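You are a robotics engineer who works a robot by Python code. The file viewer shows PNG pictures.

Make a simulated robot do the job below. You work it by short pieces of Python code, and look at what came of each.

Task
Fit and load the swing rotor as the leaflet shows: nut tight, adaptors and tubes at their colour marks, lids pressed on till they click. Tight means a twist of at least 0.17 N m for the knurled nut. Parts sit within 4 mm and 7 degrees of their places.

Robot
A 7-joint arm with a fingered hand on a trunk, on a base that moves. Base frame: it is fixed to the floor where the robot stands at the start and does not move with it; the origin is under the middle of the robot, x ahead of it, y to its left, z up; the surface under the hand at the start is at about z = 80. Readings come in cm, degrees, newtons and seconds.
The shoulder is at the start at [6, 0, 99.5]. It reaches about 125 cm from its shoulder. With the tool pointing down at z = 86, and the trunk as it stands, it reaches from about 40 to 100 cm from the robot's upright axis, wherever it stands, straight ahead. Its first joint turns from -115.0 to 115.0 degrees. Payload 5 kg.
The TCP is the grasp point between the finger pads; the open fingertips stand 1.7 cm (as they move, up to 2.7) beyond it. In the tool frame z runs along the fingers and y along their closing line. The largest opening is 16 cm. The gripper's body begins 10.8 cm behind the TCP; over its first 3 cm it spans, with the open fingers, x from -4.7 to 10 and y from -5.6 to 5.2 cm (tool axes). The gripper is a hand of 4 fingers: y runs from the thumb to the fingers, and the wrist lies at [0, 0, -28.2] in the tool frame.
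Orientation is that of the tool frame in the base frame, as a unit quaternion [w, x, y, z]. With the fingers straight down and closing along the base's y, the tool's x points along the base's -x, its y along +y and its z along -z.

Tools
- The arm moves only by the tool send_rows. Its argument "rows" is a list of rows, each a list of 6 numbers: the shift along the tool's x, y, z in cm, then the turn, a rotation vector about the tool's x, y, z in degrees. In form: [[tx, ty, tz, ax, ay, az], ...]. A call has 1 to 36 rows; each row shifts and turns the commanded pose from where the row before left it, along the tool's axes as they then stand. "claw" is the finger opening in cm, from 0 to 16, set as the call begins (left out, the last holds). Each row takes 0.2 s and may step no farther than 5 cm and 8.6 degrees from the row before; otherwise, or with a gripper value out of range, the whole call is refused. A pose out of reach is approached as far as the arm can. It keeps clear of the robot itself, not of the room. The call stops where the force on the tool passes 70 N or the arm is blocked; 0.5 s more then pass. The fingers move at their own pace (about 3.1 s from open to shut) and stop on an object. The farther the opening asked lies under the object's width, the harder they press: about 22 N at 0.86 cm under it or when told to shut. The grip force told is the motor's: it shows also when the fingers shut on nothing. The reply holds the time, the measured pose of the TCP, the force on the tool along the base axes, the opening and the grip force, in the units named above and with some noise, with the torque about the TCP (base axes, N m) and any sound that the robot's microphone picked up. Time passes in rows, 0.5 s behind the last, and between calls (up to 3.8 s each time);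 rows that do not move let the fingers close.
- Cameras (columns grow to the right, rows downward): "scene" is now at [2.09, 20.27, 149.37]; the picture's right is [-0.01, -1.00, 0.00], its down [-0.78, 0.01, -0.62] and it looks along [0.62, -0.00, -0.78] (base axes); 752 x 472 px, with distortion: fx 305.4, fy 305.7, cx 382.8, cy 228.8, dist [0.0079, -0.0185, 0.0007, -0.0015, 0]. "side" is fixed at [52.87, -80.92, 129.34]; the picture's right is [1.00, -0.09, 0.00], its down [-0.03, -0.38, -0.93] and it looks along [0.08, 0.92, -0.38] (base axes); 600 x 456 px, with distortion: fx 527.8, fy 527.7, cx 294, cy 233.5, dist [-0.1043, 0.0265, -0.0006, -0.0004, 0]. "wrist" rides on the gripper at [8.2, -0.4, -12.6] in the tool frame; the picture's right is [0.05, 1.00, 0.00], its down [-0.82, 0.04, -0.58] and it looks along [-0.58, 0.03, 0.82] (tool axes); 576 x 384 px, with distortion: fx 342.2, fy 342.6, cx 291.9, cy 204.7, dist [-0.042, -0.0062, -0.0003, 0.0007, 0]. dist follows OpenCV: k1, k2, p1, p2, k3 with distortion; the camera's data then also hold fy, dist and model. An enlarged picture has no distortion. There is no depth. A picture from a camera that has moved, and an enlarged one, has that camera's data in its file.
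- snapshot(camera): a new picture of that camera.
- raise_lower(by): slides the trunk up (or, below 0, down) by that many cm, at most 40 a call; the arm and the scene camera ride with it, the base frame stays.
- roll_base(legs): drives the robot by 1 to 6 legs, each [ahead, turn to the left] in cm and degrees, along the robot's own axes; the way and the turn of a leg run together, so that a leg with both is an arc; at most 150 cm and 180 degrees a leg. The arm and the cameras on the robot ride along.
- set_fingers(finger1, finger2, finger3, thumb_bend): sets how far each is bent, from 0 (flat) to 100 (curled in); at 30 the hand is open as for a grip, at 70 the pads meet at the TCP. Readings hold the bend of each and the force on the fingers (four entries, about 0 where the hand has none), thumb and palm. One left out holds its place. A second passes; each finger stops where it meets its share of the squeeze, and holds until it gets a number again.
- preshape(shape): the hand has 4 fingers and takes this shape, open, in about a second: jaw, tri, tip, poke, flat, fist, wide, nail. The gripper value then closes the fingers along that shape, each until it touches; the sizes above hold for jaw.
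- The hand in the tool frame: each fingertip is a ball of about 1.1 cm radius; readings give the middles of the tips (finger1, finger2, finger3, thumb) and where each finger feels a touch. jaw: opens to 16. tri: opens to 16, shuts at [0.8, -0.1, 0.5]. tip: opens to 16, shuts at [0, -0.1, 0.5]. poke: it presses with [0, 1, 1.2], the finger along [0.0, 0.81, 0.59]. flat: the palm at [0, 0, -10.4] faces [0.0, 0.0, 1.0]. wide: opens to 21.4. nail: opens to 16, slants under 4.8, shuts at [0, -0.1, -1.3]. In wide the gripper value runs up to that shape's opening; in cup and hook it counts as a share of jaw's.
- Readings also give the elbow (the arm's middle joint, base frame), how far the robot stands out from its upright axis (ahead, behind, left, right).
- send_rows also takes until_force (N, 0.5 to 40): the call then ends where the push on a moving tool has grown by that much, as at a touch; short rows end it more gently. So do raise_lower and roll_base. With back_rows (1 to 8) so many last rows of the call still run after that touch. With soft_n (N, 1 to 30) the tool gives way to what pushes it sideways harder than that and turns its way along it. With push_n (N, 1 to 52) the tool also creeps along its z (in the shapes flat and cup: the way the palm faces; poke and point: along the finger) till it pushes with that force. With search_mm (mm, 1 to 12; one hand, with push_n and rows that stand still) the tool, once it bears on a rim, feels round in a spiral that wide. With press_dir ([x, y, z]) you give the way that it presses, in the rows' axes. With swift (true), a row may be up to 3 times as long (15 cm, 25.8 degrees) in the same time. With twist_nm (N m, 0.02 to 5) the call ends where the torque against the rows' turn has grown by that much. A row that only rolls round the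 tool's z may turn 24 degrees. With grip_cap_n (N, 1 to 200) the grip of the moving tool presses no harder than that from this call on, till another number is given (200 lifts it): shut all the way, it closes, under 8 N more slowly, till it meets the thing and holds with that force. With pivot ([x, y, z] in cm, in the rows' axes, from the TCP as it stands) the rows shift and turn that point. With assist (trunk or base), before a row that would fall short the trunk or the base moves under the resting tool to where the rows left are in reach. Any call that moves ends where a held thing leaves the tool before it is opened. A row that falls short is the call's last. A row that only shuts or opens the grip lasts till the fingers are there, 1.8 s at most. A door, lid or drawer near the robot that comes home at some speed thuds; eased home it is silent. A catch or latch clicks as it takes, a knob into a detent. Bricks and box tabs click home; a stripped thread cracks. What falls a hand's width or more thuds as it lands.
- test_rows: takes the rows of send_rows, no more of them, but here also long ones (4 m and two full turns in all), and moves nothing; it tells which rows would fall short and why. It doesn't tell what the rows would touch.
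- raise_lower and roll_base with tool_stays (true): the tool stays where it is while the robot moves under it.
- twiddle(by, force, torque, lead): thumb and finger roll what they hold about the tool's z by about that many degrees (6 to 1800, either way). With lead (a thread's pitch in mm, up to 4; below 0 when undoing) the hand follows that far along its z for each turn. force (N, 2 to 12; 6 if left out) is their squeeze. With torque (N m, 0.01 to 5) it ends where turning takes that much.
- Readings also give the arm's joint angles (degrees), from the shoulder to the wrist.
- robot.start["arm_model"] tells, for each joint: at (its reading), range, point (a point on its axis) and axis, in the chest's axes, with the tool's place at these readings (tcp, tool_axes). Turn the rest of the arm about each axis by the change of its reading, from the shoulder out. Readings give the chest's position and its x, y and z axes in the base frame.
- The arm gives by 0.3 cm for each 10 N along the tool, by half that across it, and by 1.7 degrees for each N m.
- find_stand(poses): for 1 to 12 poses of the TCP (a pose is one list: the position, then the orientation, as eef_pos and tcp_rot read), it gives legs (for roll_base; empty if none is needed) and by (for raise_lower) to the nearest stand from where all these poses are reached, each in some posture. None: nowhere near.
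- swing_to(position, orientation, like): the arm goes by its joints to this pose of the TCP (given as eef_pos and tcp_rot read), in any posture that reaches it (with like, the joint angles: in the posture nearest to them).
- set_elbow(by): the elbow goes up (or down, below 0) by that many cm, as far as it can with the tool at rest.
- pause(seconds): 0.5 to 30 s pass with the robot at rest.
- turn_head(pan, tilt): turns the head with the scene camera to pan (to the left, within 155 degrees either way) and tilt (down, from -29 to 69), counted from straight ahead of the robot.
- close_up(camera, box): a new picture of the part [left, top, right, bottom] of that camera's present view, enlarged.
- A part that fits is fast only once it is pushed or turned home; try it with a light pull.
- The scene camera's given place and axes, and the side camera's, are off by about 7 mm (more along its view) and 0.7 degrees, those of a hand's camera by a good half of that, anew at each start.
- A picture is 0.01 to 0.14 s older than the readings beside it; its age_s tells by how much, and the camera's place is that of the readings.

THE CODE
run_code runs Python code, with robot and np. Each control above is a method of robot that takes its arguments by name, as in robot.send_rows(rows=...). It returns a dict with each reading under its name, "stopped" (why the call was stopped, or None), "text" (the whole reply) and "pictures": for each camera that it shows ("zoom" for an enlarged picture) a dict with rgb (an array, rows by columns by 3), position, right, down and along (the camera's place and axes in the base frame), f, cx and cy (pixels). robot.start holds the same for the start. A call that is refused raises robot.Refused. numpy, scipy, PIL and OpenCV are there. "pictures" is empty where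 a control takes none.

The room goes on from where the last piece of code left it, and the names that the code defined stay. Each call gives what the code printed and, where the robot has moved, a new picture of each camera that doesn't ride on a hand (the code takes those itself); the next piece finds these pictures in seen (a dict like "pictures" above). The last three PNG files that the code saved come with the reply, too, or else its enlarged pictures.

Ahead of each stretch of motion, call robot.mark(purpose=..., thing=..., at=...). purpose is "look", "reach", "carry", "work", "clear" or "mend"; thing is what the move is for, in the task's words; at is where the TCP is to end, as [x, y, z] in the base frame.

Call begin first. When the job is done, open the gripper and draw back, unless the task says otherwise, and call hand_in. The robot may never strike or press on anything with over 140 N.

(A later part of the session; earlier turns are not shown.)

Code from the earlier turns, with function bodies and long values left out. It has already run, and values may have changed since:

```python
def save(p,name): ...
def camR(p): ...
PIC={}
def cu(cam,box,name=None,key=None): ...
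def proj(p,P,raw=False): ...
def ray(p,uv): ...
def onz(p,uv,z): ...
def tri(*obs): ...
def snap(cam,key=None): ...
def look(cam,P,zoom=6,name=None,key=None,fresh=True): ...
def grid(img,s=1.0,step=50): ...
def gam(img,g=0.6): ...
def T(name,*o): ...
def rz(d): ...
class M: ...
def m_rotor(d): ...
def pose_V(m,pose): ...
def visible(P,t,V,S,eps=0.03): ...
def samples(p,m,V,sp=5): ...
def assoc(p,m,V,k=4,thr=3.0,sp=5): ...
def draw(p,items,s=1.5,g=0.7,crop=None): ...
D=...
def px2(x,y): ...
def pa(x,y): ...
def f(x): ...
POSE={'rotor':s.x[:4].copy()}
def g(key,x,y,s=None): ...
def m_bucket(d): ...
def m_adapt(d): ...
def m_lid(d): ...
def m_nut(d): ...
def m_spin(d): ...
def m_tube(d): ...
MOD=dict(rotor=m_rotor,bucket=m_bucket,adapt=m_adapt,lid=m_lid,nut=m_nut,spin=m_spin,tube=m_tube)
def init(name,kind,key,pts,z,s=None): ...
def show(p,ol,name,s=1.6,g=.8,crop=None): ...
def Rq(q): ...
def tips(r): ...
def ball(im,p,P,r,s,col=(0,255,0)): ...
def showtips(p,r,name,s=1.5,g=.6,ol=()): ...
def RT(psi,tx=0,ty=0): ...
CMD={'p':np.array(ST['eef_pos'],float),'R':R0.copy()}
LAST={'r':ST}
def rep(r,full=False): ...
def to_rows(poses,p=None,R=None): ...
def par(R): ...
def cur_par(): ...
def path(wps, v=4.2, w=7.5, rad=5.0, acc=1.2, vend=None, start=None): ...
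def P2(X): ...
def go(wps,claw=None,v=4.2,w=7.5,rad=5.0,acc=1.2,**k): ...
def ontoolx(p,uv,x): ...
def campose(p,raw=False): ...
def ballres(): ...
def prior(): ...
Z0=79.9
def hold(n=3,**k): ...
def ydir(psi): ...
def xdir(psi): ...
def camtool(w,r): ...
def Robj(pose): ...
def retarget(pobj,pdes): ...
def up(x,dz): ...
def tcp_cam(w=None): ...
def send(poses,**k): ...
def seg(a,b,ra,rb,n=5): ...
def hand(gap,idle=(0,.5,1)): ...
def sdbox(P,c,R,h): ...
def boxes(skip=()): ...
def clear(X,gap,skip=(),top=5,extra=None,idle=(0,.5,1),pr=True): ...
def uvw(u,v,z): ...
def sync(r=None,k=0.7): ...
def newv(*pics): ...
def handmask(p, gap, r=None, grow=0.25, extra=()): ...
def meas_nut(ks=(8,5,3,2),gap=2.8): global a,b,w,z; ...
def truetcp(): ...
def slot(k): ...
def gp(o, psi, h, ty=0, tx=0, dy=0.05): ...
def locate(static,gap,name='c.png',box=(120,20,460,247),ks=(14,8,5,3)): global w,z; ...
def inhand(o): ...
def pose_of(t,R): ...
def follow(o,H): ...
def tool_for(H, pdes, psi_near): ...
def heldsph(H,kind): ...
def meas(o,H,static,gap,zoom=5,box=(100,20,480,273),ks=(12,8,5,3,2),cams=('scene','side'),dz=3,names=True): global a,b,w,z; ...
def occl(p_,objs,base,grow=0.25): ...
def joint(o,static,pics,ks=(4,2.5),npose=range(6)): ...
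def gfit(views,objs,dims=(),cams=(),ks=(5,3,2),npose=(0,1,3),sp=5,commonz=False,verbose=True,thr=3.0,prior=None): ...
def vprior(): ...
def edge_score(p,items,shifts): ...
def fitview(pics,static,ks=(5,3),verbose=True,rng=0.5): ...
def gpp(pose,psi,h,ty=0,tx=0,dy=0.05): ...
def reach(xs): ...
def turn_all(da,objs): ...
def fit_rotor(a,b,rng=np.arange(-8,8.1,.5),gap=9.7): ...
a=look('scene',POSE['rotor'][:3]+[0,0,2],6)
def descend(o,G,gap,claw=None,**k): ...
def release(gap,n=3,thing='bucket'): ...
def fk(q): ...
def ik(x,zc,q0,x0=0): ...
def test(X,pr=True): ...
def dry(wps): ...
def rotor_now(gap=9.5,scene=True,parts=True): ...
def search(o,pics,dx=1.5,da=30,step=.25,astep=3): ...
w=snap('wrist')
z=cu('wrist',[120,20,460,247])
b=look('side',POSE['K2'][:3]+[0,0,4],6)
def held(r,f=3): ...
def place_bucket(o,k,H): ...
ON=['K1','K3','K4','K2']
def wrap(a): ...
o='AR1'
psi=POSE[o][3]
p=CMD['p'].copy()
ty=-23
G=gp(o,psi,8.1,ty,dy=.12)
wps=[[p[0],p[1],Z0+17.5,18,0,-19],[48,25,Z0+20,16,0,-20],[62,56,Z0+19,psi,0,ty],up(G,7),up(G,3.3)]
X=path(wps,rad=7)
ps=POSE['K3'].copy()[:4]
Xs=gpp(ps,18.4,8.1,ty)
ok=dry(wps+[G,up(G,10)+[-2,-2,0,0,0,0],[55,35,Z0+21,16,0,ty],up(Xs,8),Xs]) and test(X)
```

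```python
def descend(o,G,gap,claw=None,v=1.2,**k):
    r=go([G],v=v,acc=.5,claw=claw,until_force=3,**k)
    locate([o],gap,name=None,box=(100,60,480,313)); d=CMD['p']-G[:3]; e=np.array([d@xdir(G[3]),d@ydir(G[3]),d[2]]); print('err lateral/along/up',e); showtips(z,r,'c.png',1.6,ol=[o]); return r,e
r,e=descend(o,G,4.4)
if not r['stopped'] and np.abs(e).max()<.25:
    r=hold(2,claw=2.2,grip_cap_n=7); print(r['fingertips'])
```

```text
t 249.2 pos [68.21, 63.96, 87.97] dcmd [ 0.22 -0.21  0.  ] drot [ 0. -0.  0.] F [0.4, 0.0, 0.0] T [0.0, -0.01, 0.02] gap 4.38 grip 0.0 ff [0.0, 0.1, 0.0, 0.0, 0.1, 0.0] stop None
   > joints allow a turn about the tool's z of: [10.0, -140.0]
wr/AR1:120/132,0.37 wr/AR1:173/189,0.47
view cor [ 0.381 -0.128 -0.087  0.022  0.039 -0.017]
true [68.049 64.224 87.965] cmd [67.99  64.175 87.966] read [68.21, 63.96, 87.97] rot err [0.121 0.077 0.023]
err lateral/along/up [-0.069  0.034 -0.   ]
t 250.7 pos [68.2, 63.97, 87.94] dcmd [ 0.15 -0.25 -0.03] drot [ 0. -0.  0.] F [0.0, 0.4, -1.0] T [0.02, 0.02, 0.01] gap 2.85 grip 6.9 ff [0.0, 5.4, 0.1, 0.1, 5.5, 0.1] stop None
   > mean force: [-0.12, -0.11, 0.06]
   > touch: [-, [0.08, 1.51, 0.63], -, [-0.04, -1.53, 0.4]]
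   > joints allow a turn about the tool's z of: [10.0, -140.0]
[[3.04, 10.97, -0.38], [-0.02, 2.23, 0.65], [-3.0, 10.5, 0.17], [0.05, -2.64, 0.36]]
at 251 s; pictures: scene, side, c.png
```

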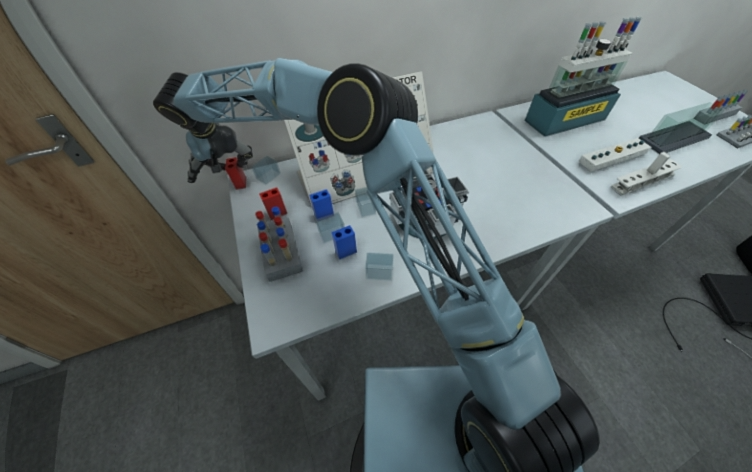

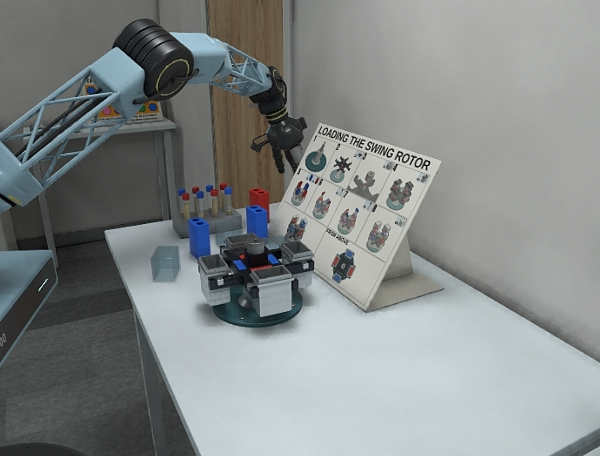

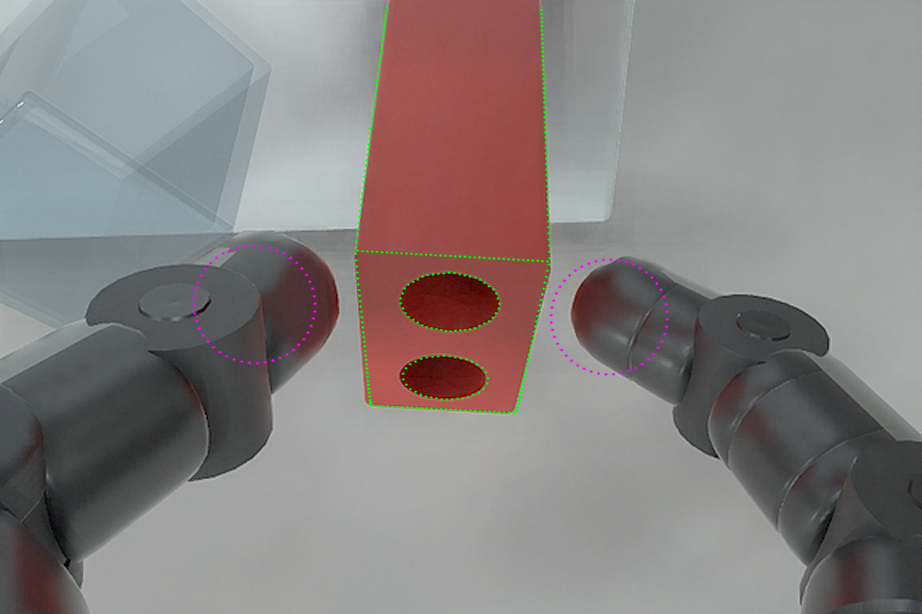

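```python
FLOOR=0.4
def inb(bk,dz=0.): p=np.r_[POSE[bk][:4],0,0].astype(float); p[2]+=FLOOR+dz; return p
c=np.r_[CMD['p'],cur_par()]; H=inhand(o); Xs=tool_for(H,inb('K3'),18); print(Xs)
wps=[up(c,8)+[-1.5,-.7,0,0,0,0],[58,54,Z0+21,15,0,ty],[51,28,Z0+21.5,17,0,ty],up(Xs,9.8),up(Xs,7.5)]
X=path(wps,rad=5,acc=.8); o_=clear(X[2:],3.0,skip=[o],extra=heldsph(H,'adapt')); ok=test(np.r_[X,[Xs]])
if ok and o_[0][0]>0.5 and held(r):
    robot.mark(purpose='carry',thing='red adaptor',at=Xs[:3].tolist())
    r=go(wps,rad=5,acc=.8,claw=2.0,grip_cap_n=8)
    if not r['stopped']:
        H=meas(o,H,['K3','rotor'],2.9,zoom=6,box=(140,0,440,200)); joint(o,['K3','rotor'],[w,z,b,a]); CMD['p']=truetcp()[0]; H=inhand(o); print(POSE['K3'])
```

```text
[ 50.831  14.418  91.39   18.05    0.    -23.   ]
[(0.7, 'K3', 'held', 18), (2.57, 'rotor', 'held', 18), (2.83, 'L4', 'held', 0), (3.77, 'wall', 'idle', 0), (4.0, 'table', 'held', 0)]
every row is in reach
t 255.3 pos [51.08, 13.97, 98.89] dcmd [ 0.25 -0.45  0.  ] drot [-0.2  0.1  0. ] F [-0.3, -0.2, -0.7] T [0.03, 0.0, 0.0] gap 2.78 grip 7.9 ff [0.0, 6.3, 0.0, 0.0, 6.3, 0.0] stop None
   > touch: [-, [0.03, 1.5, 0.53], -, [-0.03, -1.57, 0.44]]
   > joints allow a turn about the tool's z of: [20.0, -70.0]
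wr/K3:76/86,0.37 wr/rotor:356/439,0.33 wr/K3:179/208,0.27 wr/rotor:476/597,0.28
view cor [ 0.042 -0.091 -0.098  0.019 -0.    -0.009]
true [51.06  13.967 98.818] cmd [50.831 14.418 98.89 ]
wr/AR1:134/148,0.40 sc/AR1:64/90,1.73 si/AR1:159/159,0.19
AR1 [51.195 13.615 90.881 15.408 -1.672 -0.401]
pred [51.232 13.86  90.759 18.05  -0.     0.   ]
wr/AR1:101/111,0.42 wr/K3:93/105,0.26 wr/rotor:341/421,0.32 wr/AR1:135/148,0.40 wr/K3:226/241,0.29 wr/rotor:444/562,0.30 si/AR1:159/159,0.26 si/K3:257/365,0.52 si/rotor:280/438,0.66 sc/AR1:78/88,1.51 sc/K3:298/333,0.32 sc/rotor:617/853,0.34
AR1 [51.193 13.624 90.873 15.573 -1.763 -0.388]
{'v45': array([ 0.062, -0.09 , -0.097,  0.023, -0.038, -0.032]), 'v45s': array([ 0.01 ,  0.013,  0.01 , -0.012, -0.002,  0.013])}
[51.003 14.312 82.931 18.05   0.063  0.041]
at 255 s; pictures: scene, side, b.png, c.png, a.png
```

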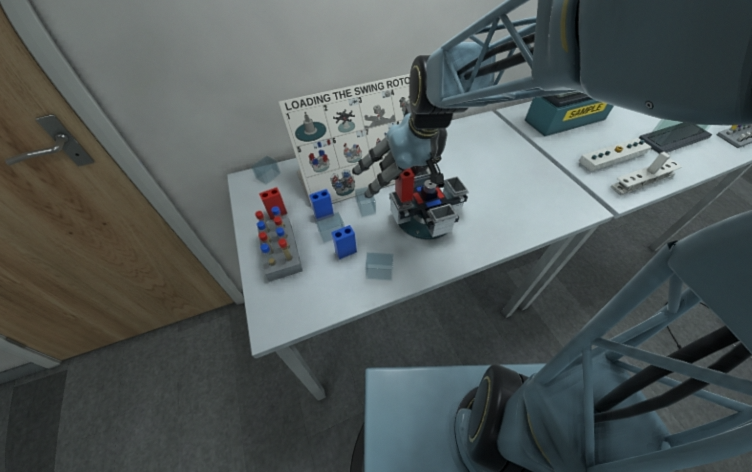

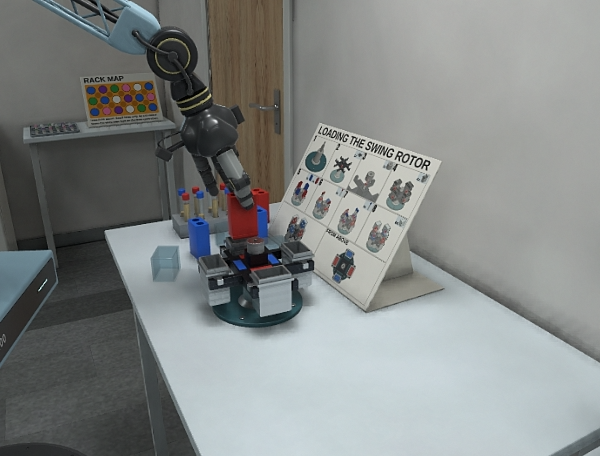

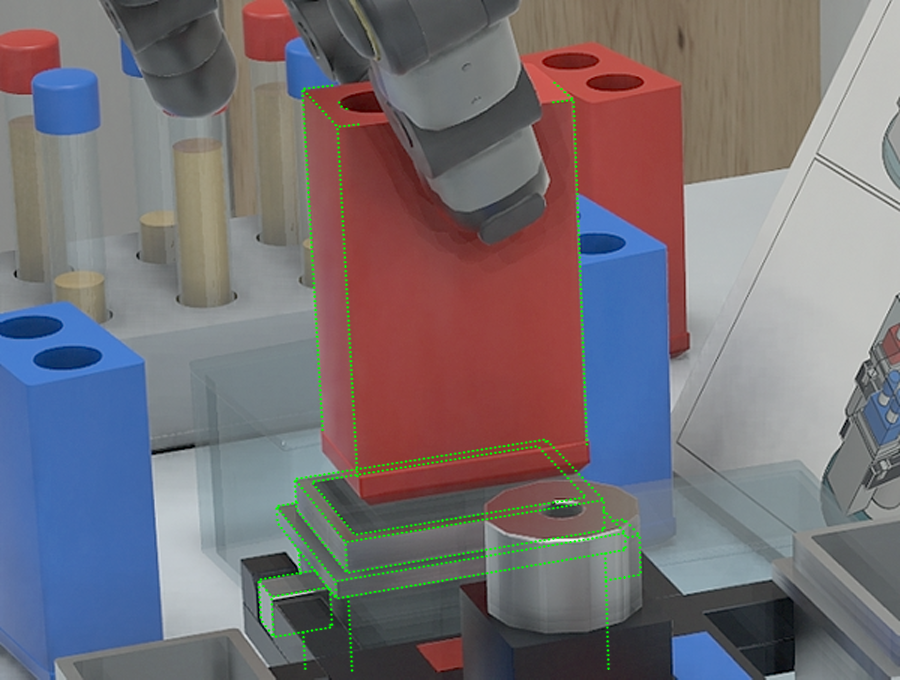

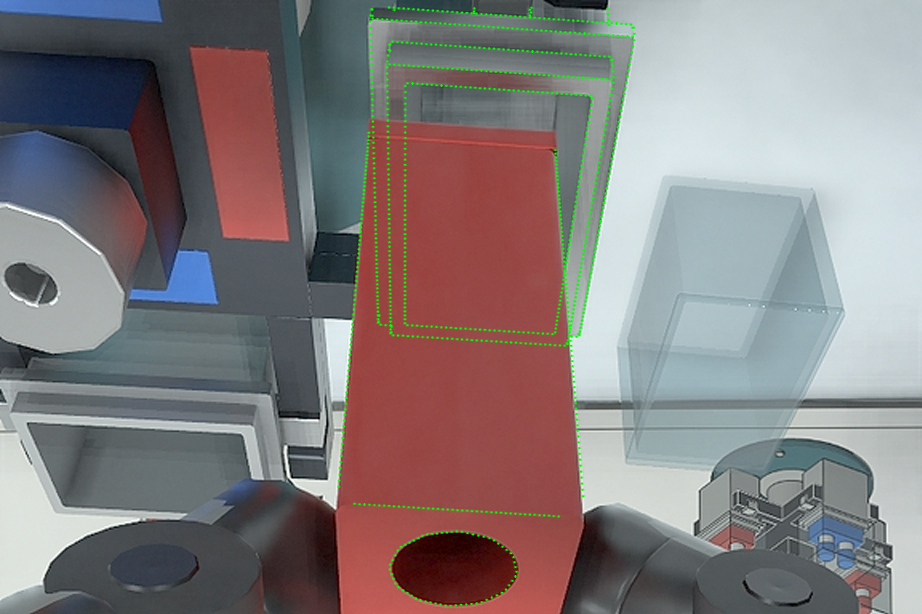

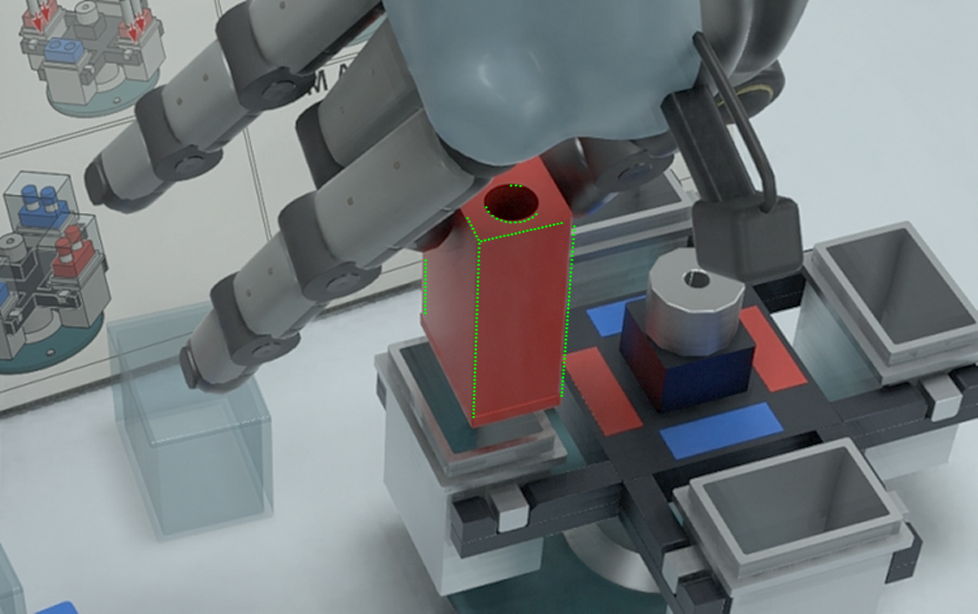

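```python
def samples(p,m,V,sp=5):
    uv=proj(p,V); ei=[];ts=[]; t=campose(p)[1]; sil=getattr(m,'SIL',{}); skip=getattr(m,'SKIP',())
    for k,(i,j) in enumerate(m.E):
        if k in skip: continue
        if k in sil:
            n_=np.cross(V[i]-t,V[j]-t)
            if (n_@(V[sil[k][0]]-t))*(n_@(V[sil[k][1]]-t))<=0: continue
        l=np.linalg.norm(uv[i]-uv[j])
        if l<2.5 or l>5000: continue
        n=max(1,int(l/sp)); ei+=[k]*n; ts+=list((np.arange(n)+.5)/n)
    ei=np.array(ei,int); ts=np.array(ts).reshape(-1,1)
    P=V[m.E[ei,0]]*(1-ts)+V[m.E[ei,1]]*ts
    ok=visible(P,t,V,m.S)&((P-t)@campose(p)[0][:,2]>1); q=proj(p,P) if len(P) else np.zeros((0,2)); H,W=p['rgb'].shape[:2]
    ok&=(q[:,0]>4)&(q[:,0]<W-5)&(q[:,1]>4)&(q[:,1]<H-5)
    if 'mask' in p: ok&=p['mask'][np.clip(q[:,1].astype(int),0,H-1),np.clip(q[:,0].astype(int),0,W-1)]
    tg=uv[m.E[ei,1]]-uv[m.E[ei,0]]; tg/=np.linalg.norm(tg,axis=1)[:,None]
    return ei[ok],ts[ok],q[ok],tg[ok]
def smooth_prism(m,ring,z0,z1,a=True,b=True):
    n=len(ring); o=len(m.V); m.prism([(x,y,z0) for x,y in ring],[(x,y,z1) for x,y in ring],side=False,a=a,b=b)
    if not hasattr(m,'SIL'): m.SIL={}
    for i in range(n): m.SIL[len(m.E)]=(o+(i-1)%n,o+(i+1)%n); m.E.append((o+i,o+n+i))
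def rrect(l,w,r,n=5):
    return [((l-r)*sx+r*np.cos(t),(w-r)*sy+r*np.sin(t)) for k,(sx,sy) in enumerate([(1,1),(-1,1),(-1,-1),(1,-1)]) for t in np.linspace(0,np.pi/2,n)+k*np.pi/2]
D.update(a_r=0.2,a_fl=2.56,a_fw=1.56,a_f0=0.2,a_f1=0.7,a_l=2.52,a_w=1.52)
def m_adapt(d):
    m=M(); smooth_prism(m,rrect(d['a_l'],d['a_w'],d['a_r']),d['a_f1'],d['a_h'],a=False)
    m.box(-d['a_fl'],d['a_fl'],-d['a_fw'],d['a_fw'],d['a_f0'],d['a_f1'])
    for s in(1,-1): m.circ(s*d['a_hx'],0,d['a_hr'],d['a_h'],16)
    return m.done()
MOD['adapt']=m_adapt
for p_ in(w,z,a,b): p_['mask']=p_.get('hm',p_['mask'])
z2=cu('wrist',[180,120,400,267]); z2['vid']=w['vid']; handmask(z2,2.9,grow=.1)
views=[(z,[o]),(z2,[o]),(a,[o]),(b,[o]),(PIC['si_A'],['AB2']),(PIC['si_B'],['AB1']),(PIC['sc_B'],['AB1','AB2'])]
gfit(views,[o],dims=['a_l','a_w','a_r','a_fl','a_fw','a_f0','a_f1','a_hr','a_hx'],ks=(5,3,2),npose=range(6)); print({k:round(float(v),3) for k,v in D.items() if k[0]=='a'})
joint(o,['K3','rotor'],[w,z,z2,b,a])
show(z,[o],'c.png',1.8,.65); show(b,[o],'b.png',1.8,.65); show(a,[o],'a.png',2.5,.65,crop=(250,100,520,400))
```

```text
wr/AR1:167/203,0.22 wr/AR1:205/231,0.14 sc/AR1:92/122,0.54 si/AR1:187/194,0.17 si/AB2:209/221,0.39 si/AB1:185/214,0.41 sc/AB1:195/201,0.34 sc/AB2:155/167,0.25
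AR1 [51.2   13.692 90.862 16.836 -1.644 -0.404]
{'a_l': 2.549, 'a_w': 1.542, 'a_h': 8.422, 'a_hx': 1.255, 'a_hr': 0.848, 'a_r': 0.187, 'a_fl': 2.536, 'a_fw': 1.547, 'a_f0': 0.093, 'a_f1': 0.711}
wr/AR1:132/143,0.40 wr/K3:91/103,0.29 wr/rotor:343/423,0.34 wr/AR1:166/202,0.21 wr/K3:221/238,0.32 wr/rotor:446/563,0.27 wr/AR1:205/231,0.15 wr/K3:0/0,0.00 wr/rotor:57/64,0.53 si/AR1:190/194,0.18 si/K3:245/352,0.52 si/rotor:280/438,0.66 sc/AR1:95/124,0.64 sc/K3:293/325,0.37 sc/rotor:609/850,0.31
AR1 [51.2   13.686 90.864 16.852 -1.628 -0.393]
{'v45': array([ 0.047, -0.09 , -0.099,  0.023, -0.01 , -0.015]), 'v45s': array([ 0.005,  0.012,  0.007, -0.012, -0.001,  0.01 ])}
at 255 s; pictures: c.png, b.png, a.png
```

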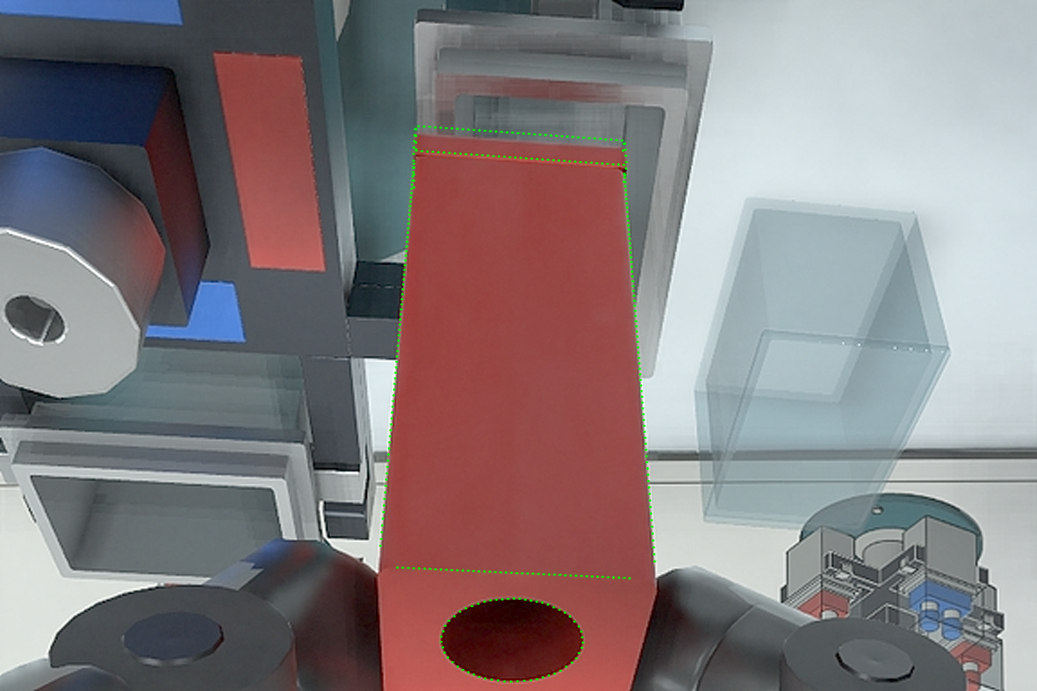

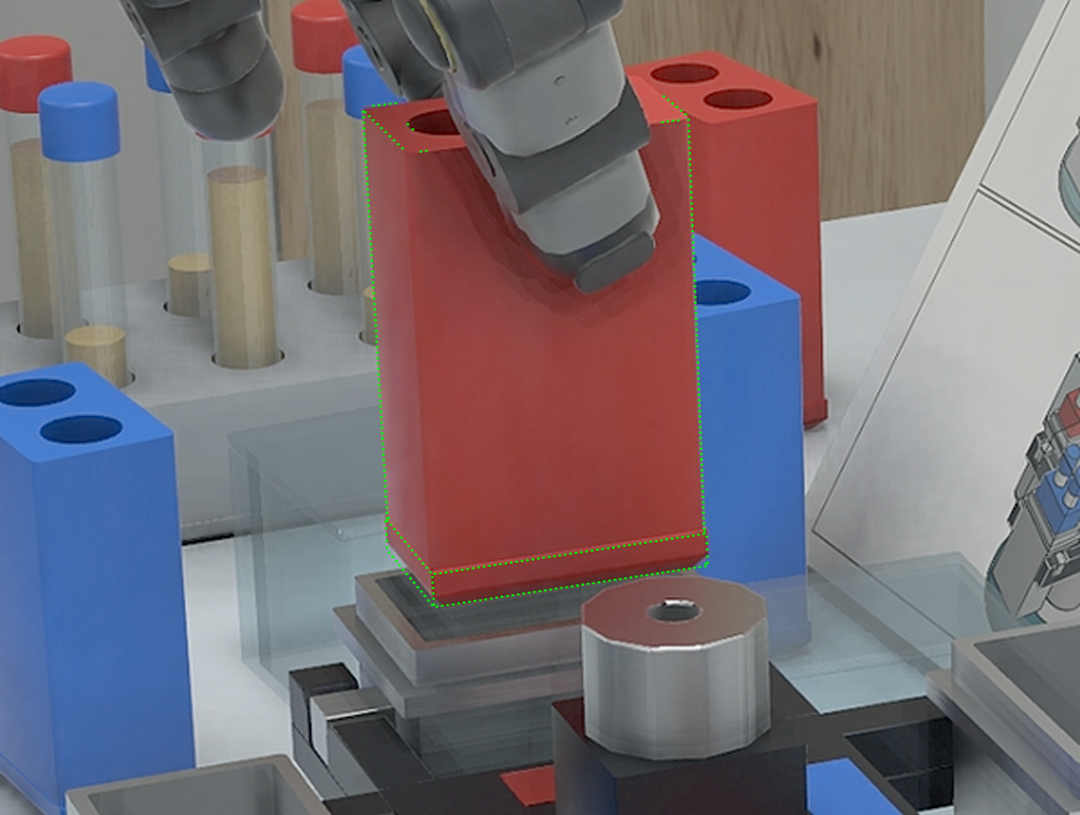

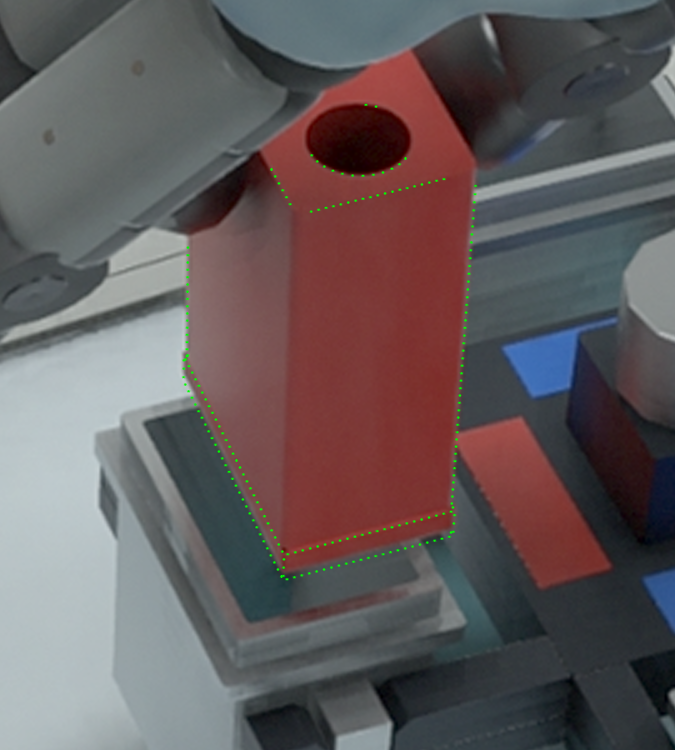

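```python
import inspect
D['a_f0']=0.3
w=snap('wrist'); z=cu('wrist',[100,20,480,273])
P=POSE['AR1'][:3]+[0,0,1]
a=look('scene',P,6); b=look('side',P,5)
save(z,'c.png'); save(a,'a.png'); save(b,'b.png')
print(truetcp()); print(LAST['r']['text'])
```

```text
(array([51.2  , 13.976, 98.848]), array([[-0.876, -0.312,  0.367],
       [-0.288,  0.95 ,  0.12 ],
       [-0.386, -0.001, -0.923]]))
time_s: 255.3
eef_pos: [51.08, 13.97, 98.89]
tcp_rot: [0.196, -0.154, 0.968, 0.03]
ft_force: [-0.3, -0.2, -0.7]
ft_torque: [0.03, 0.0, 0.0]
finger_gap: 2.78
grip_force: 7.9
shape: tip
bend: [25.0, 64.0, 15.0, 62.0]
finger forces: [0.0, 6.3, 0.0, 0.0, 6.3, 0.0]
fingertips: [[3.03, 9.64, 0.4], [-0.02, 2.23, 0.65], [-3.07, 10.79, -0.21], [0.05, -2.64, 0.36]]
touch: [-, [0.03, 1.5, 0.53], -, [-0.03, -1.57, 0.44]]
joint angles: [24.6, -4.0, 37.4, 125.9, 7.4, 34.8, -100.2]
elbow: [0.49, 2.74, 146.02]
joints allow a turn about the tool's z of: [20.0, -70.0]
trunk travel left (down, up): [-31.6, 67.4]
robot x, y, heading: [-6.86, -0.15, -0.2]
stands out: [60.5, 31.0, 35.0, 35.0]
chest position: [-6.64, 0.0, 96.15]
chest axes: [[1.0, -0.0001, -0.0001], [0.0001, 1.0, -0.0001], [0.0001, 0.0001, 1.0]]
head pan, tilt: [-0.4, 51.4]
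at 255 s; pictures: c.png, a.png, b.png
```

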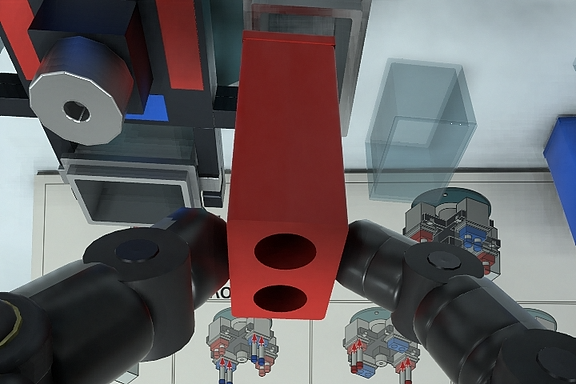

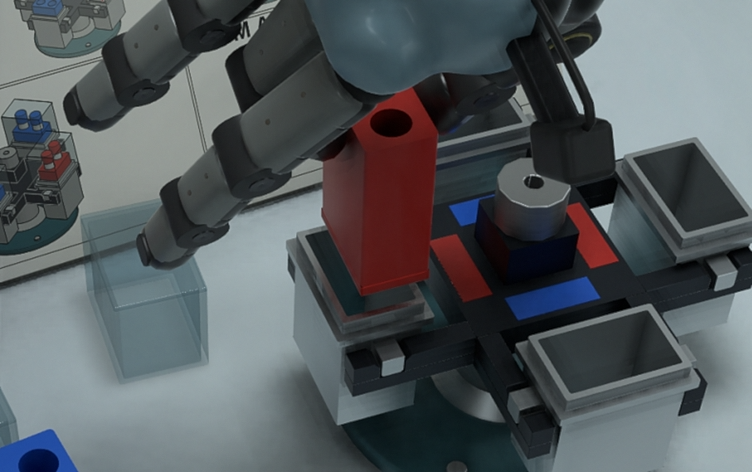

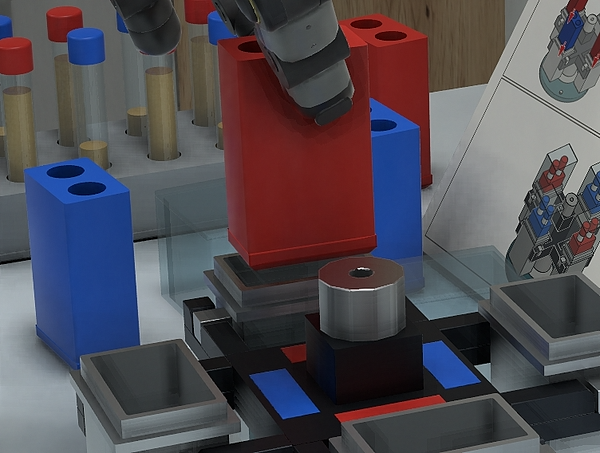

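```python
CMD['p']=truetcp()[0]
H=inhand('AR1'); print(H[0])
H2=meas('AR1',H,['K3','rotor','K4','nut'],2.8,names=False)
joint('AR1',['K3','rotor','K4'],[w,z,b,a])
CMD['p']=truetcp()[0]; H=inhand('AR1')
Xs=tool_for(H,inb('K3'),CMD['psi']); print('now',CMD['p'],cur_par(),'Xs',Xs, 'FLOOR',FLOOR)
show(b,['AR1','K3'],'b.png',1.5,.65); show(z,['AR1','K3'],'c.png',1.6,.65); show(a,['AR1','K3'],'a.png',1.3,.65)
```

```text
[ 3.203 -0.276  7.314]
wr/K3:84/92,0.22 wr/rotor:335/416,0.30 wr/K4:156/187,0.29 wr/nut:52/53,0.36 wr/K3:78/78,0.29 wr/rotor:391/490,0.35 wr/K4:230/278,0.28 wr/nut:77/81,0.56
view cor [ 0.04  -0.084 -0.124 -0.021  0.021  0.005]
true [51.046 13.966 98.846] cmd [51.2   13.976 98.848]
wr/AR1:198/207,0.15 sc/AR1:105/124,0.52 si/AR1:159/159,0.34
AR1 [51.192 13.705 90.884 16.952 -1.45  -0.373]
pred [51.046 13.675 90.862 16.852 -1.628 -0.393]
wr/AR1:131/142,0.21 wr/K3:90/101,0.24 wr/rotor:341/422,0.27 wr/K4:158/189,0.29 wr/AR1:198/207,0.17 wr/K3:90/92,0.28 wr/rotor:393/491,0.34 wr/K4:231/279,0.26 si/AR1:159/159,0.34 si/K3:213/318,0.33 si/rotor:404/604,0.39 si/K4:182/201,0.34 sc/AR1:104/123,0.42 sc/K3:297/328,0.31 sc/rotor:634/858,0.32 sc/K4:39/57,0.27
AR1 [51.185 13.694 90.877 16.869 -1.583 -0.344]
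{'v46': array([ 0.057, -0.088, -0.117, -0.019, -0.003, -0.027]), 'v46s': array([ 0.01 ,  0.017, -0.001, -0.014,  0.004,  0.012])}
now [51.046 13.977 98.839] [ 18.05   0.   -23.  ] Xs [ 50.91   14.372  91.298  18.903  -1.656 -23.157] FLOOR 0.4
at 255 s; pictures: b.png, c.png, a.png
```

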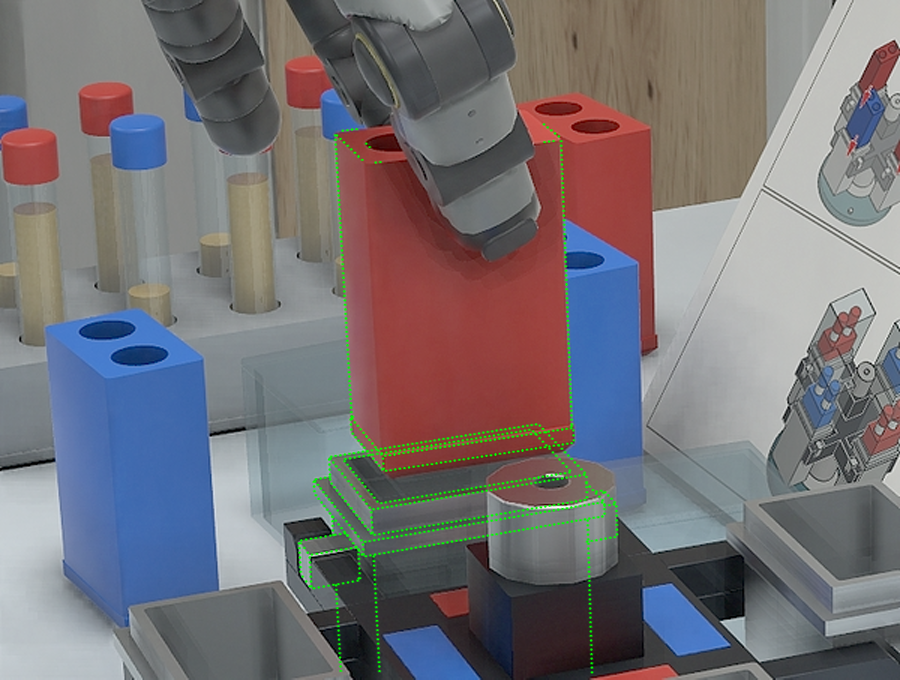

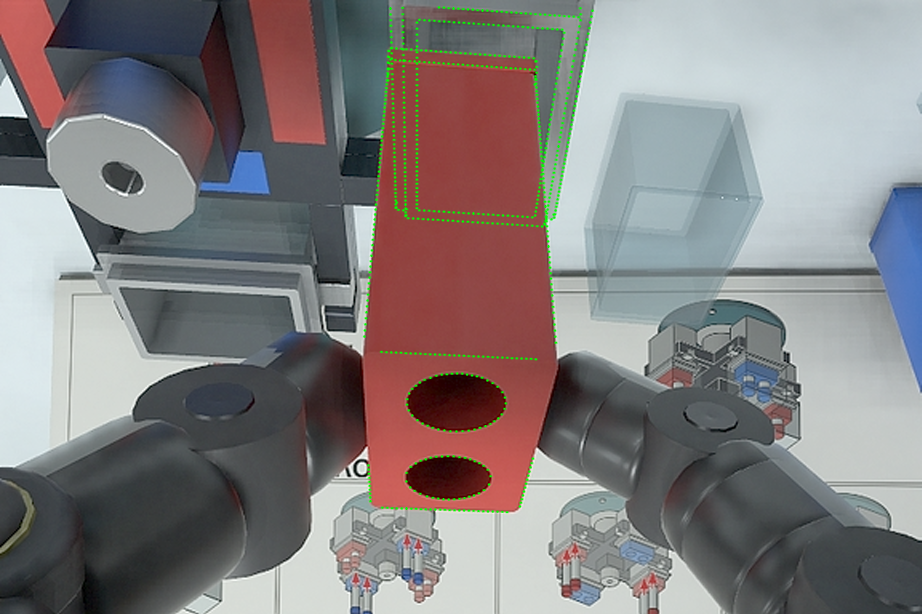

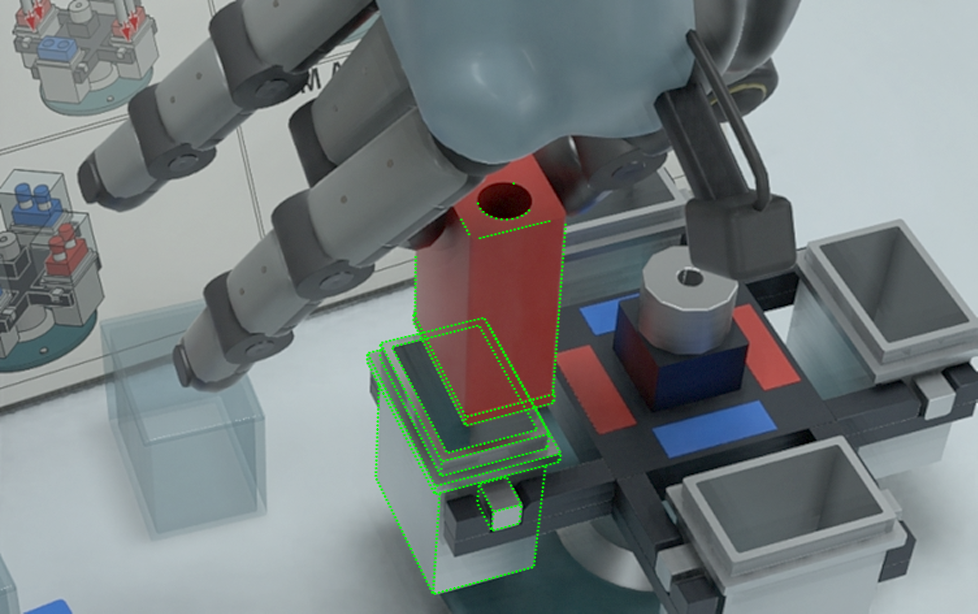

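```python
robot.mark(purpose='carry',thing='red adaptor',at=[float(v) for v in Xs[:3]])
X1=up(Xs,7.15)
r=go([X1],v=.5,acc=.4,until_force=3)
H2=meas('AR1',H,['K3','rotor','K4','nut'],2.8,names=False)
joint('AR1',['K3','rotor','K4'],[w,z,b,a])
CMD['p']=truetcp()[0]; H=inhand('AR1')
Xs=tool_for(H,inb('K3'),CMD['psi']); print('now',CMD['p'],cur_par(),'Xs',Xs, POSE['K3'])
show(b,['AR1','K3'],'b.png',1.5,.65); show(z,['AR1','K3'],'c.png',1.6,.65); show(a,['AR1','K3'],'a.png',1.3,.65)
```

```text
t 256.2 pos [50.71, 14.43, 98.61] dcmd [-0.2   0.06  0.16] drot [ 0.1 -0.1  0. ] F [0.4, 1.3, -0.6] T [-0.03, 0.01, -0.01] gap 2.78 grip 8.5 ff [0.1, 6.3, 0.0, 0.1, 6.3, 0.0] stop None
   > touch: [-, [0.0, 1.51, 0.65], -, [-0.08, -1.63, 0.41]]
   > joints allow a turn about the tool's z of: [30.0, -70.0]
wr/K3:80/81,0.26 wr/rotor:363/450,0.29 wr/K4:161/193,0.31 wr/nut:51/54,0.44 wr/K3:45/47,0.56 wr/rotor:365/470,0.36 wr/K4:241/290,0.29 wr/nut:71/75,0.51
view cor [-0.018 -0.028 -0.2    0.004  0.038 -0.023]
true [50.733 14.526 98.543] cmd [50.91  14.372 98.448]
wr/AR1:200/207,0.12 sc/AR1:98/118,0.44 si/AR1:154/154,0.33
AR1 [50.877 14.517 90.563 18.067  0.301 -0.274]
pred [50.826 14.466 90.575 18.05  -0.     0.   ]
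wr/AR1:130/140,0.15 wr/K3:111/115,0.28 wr/rotor:366/457,0.25 wr/K4:162/194,0.29 wr/AR1:201/207,0.16 wr/K3:94/96,0.31 wr/rotor:370/477,0.38 wr/K4:240/290,0.26 si/AR1:156/156,0.28 si/K3:211/318,0.30 si/rotor:399/600,0.36 si/K4:172/189,0.35 sc/AR1:95/115,0.41 sc/K3:272/302,0.36 sc/rotor:603/814,0.31 sc/K4:46/63,0.25
AR1 [50.871 14.517 90.555 18.017  0.258 -0.253]
{'v47': array([-0.001, -0.036, -0.193, -0.003,  0.016, -0.051]), 'v47s': array([ 0.005,  0.02 ,  0.005, -0.017,  0.   ,  0.01 ])}
now [50.732 14.537 98.533] [ 18.903  -1.656 -23.157] Xs [ 50.899  14.368  91.31   18.963  -1.49  -22.835] [51.003 14.312 82.931 18.05   0.063  0.041]
at 256 s; pictures: scene, side, b.png, c.png, a.png
```

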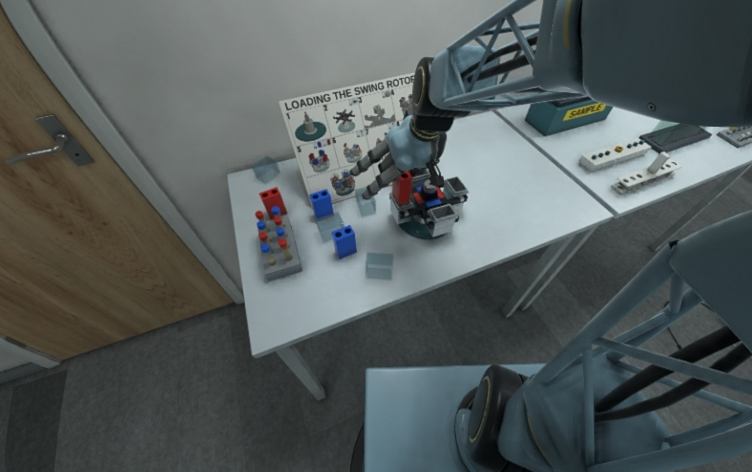

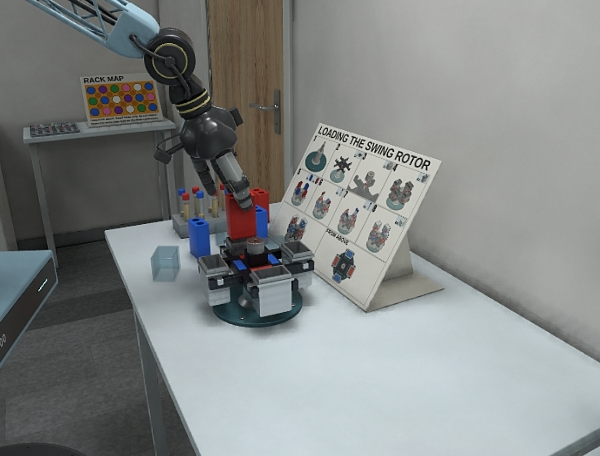

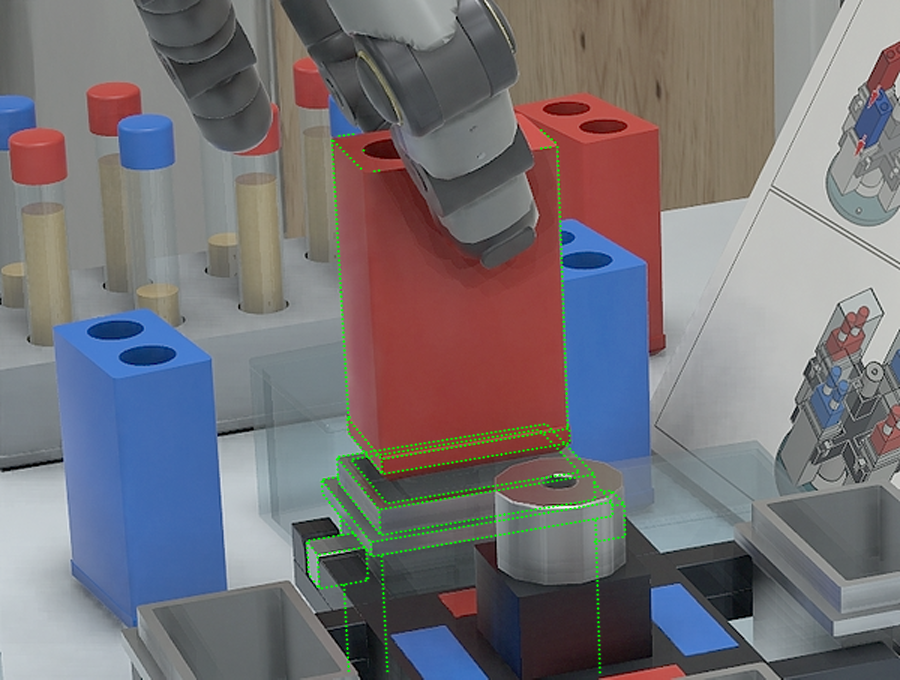

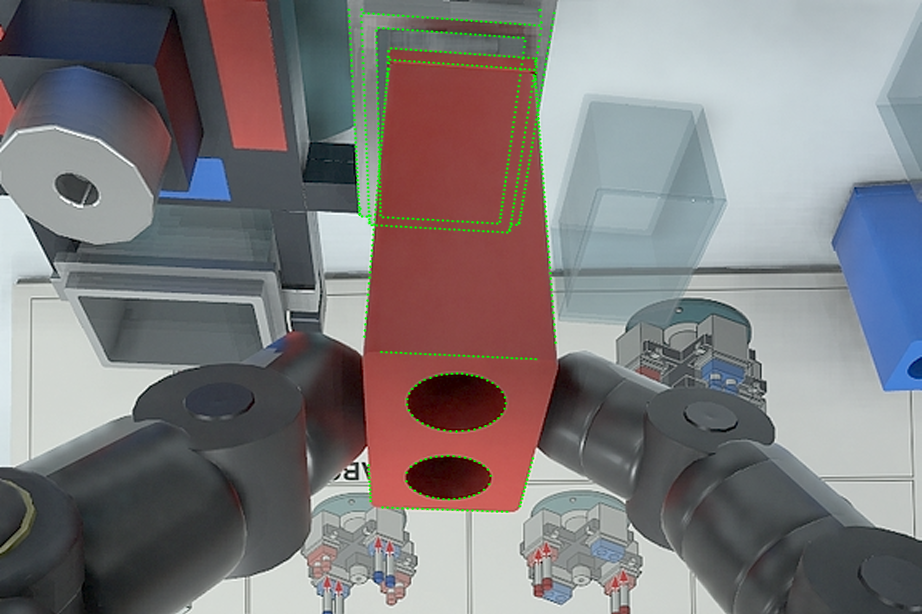

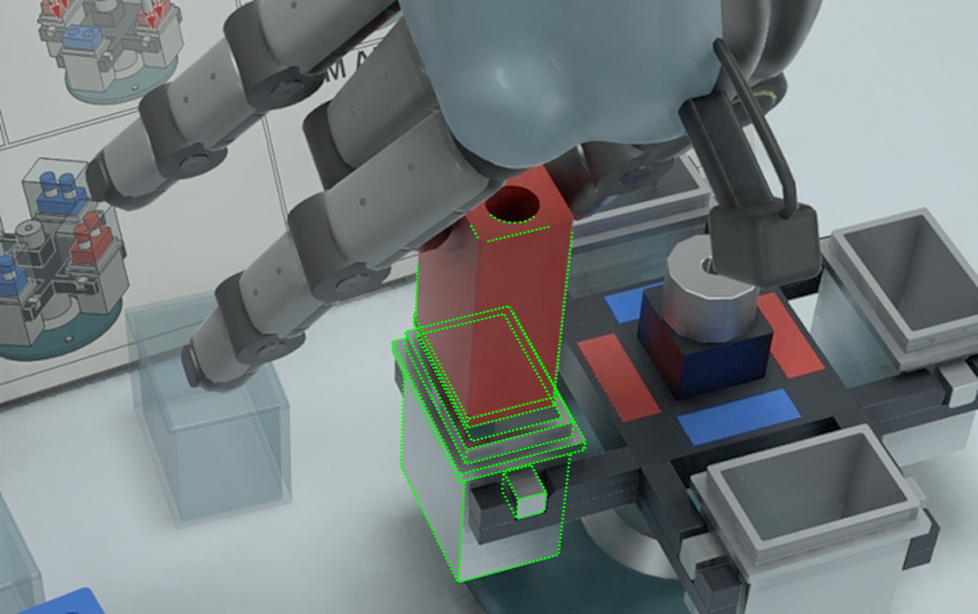

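```python
print(clear(up(Xs,0.3),3.1,skip=['AR1'],top=6))
r=go([up(Xs,6.95),up(Xs,5.8)],v=.35,acc=.3,rad=.1,until_force=3)
if r['stopped'] is None:
    r=go([up(Xs,0.5)],v=.9,acc=.4,until_force=3)
follow('AR1',H); print(POSE['AR1'])
P=POSE['K3'][:3]+[0,0,7]
w=snap('wrist'); z=cu('wrist',[100,20,480,273]); a=look('scene',P,6); b=look('side',P,5)
show(b,['AR1','K3'],'b.png',1.5,.65); show(z,['AR1','K3'],'c.png',1.6,.65); save(a,'a.png')
```

```text
[(0.03, 'K3', 'ttip', 0), (0.39, 'nut', 'th', 0), (1.26, 'rotor', 'tnail', 0), (2.01, 'spin', 'th', 0), (3.24, 'AB2', 'idle', 0), (4.84, 'K4', 'ttip', 0)]
[(0.03, 'K3', 'ttip', 0), (0.39, 'nut', 'th', 0), (1.26, 'rotor', 'tnail', 0), (2.01, 'spin', 'th', 0), (3.24, 'AB2', 'idle', 0), (4.84, 'K4', 'ttip', 0)]
t 257.5 pos [51.09, 14.22, 97.14] dcmd [ 0.19 -0.15  0.03] drot [-0.  -0.2  0.2] F [0.1, -0.4, -0.3] T [0.01, 0.06, -0.01] gap 2.78 grip 8.7 ff [0.0, 6.4, 0.0, 0.1, 6.2, 0.0] stop None
   > touch: [-, [-0.07, 1.5, 0.62], -, [0.03, -1.57, 0.41]]
   > joints allow a turn about the tool's z of: [50.0, -70.0]
t 260.2 pos [50.94, 14.37, 91.88] dcmd [0.04 0.   0.07] drot [-0.  -0.2  0.1] F [0.4, -1.0, -0.8] T [0.02, -0.02, 0.02] gap 2.78 grip 8.1 ff [0.0, 6.2, 0.0, 0.1, 6.2, 0.0] stop None
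   > touch: [-, [0.0, 1.53, 0.67], -, [-0.05, -1.58, 0.46]]
   > joints allow a turn about the tool's z of: [270.0, -50.0]
[51.003 14.312 83.831 18.05  -0.     0.   ]
at 260 s; pictures: scene, side, b.png, c.png, a.png
```

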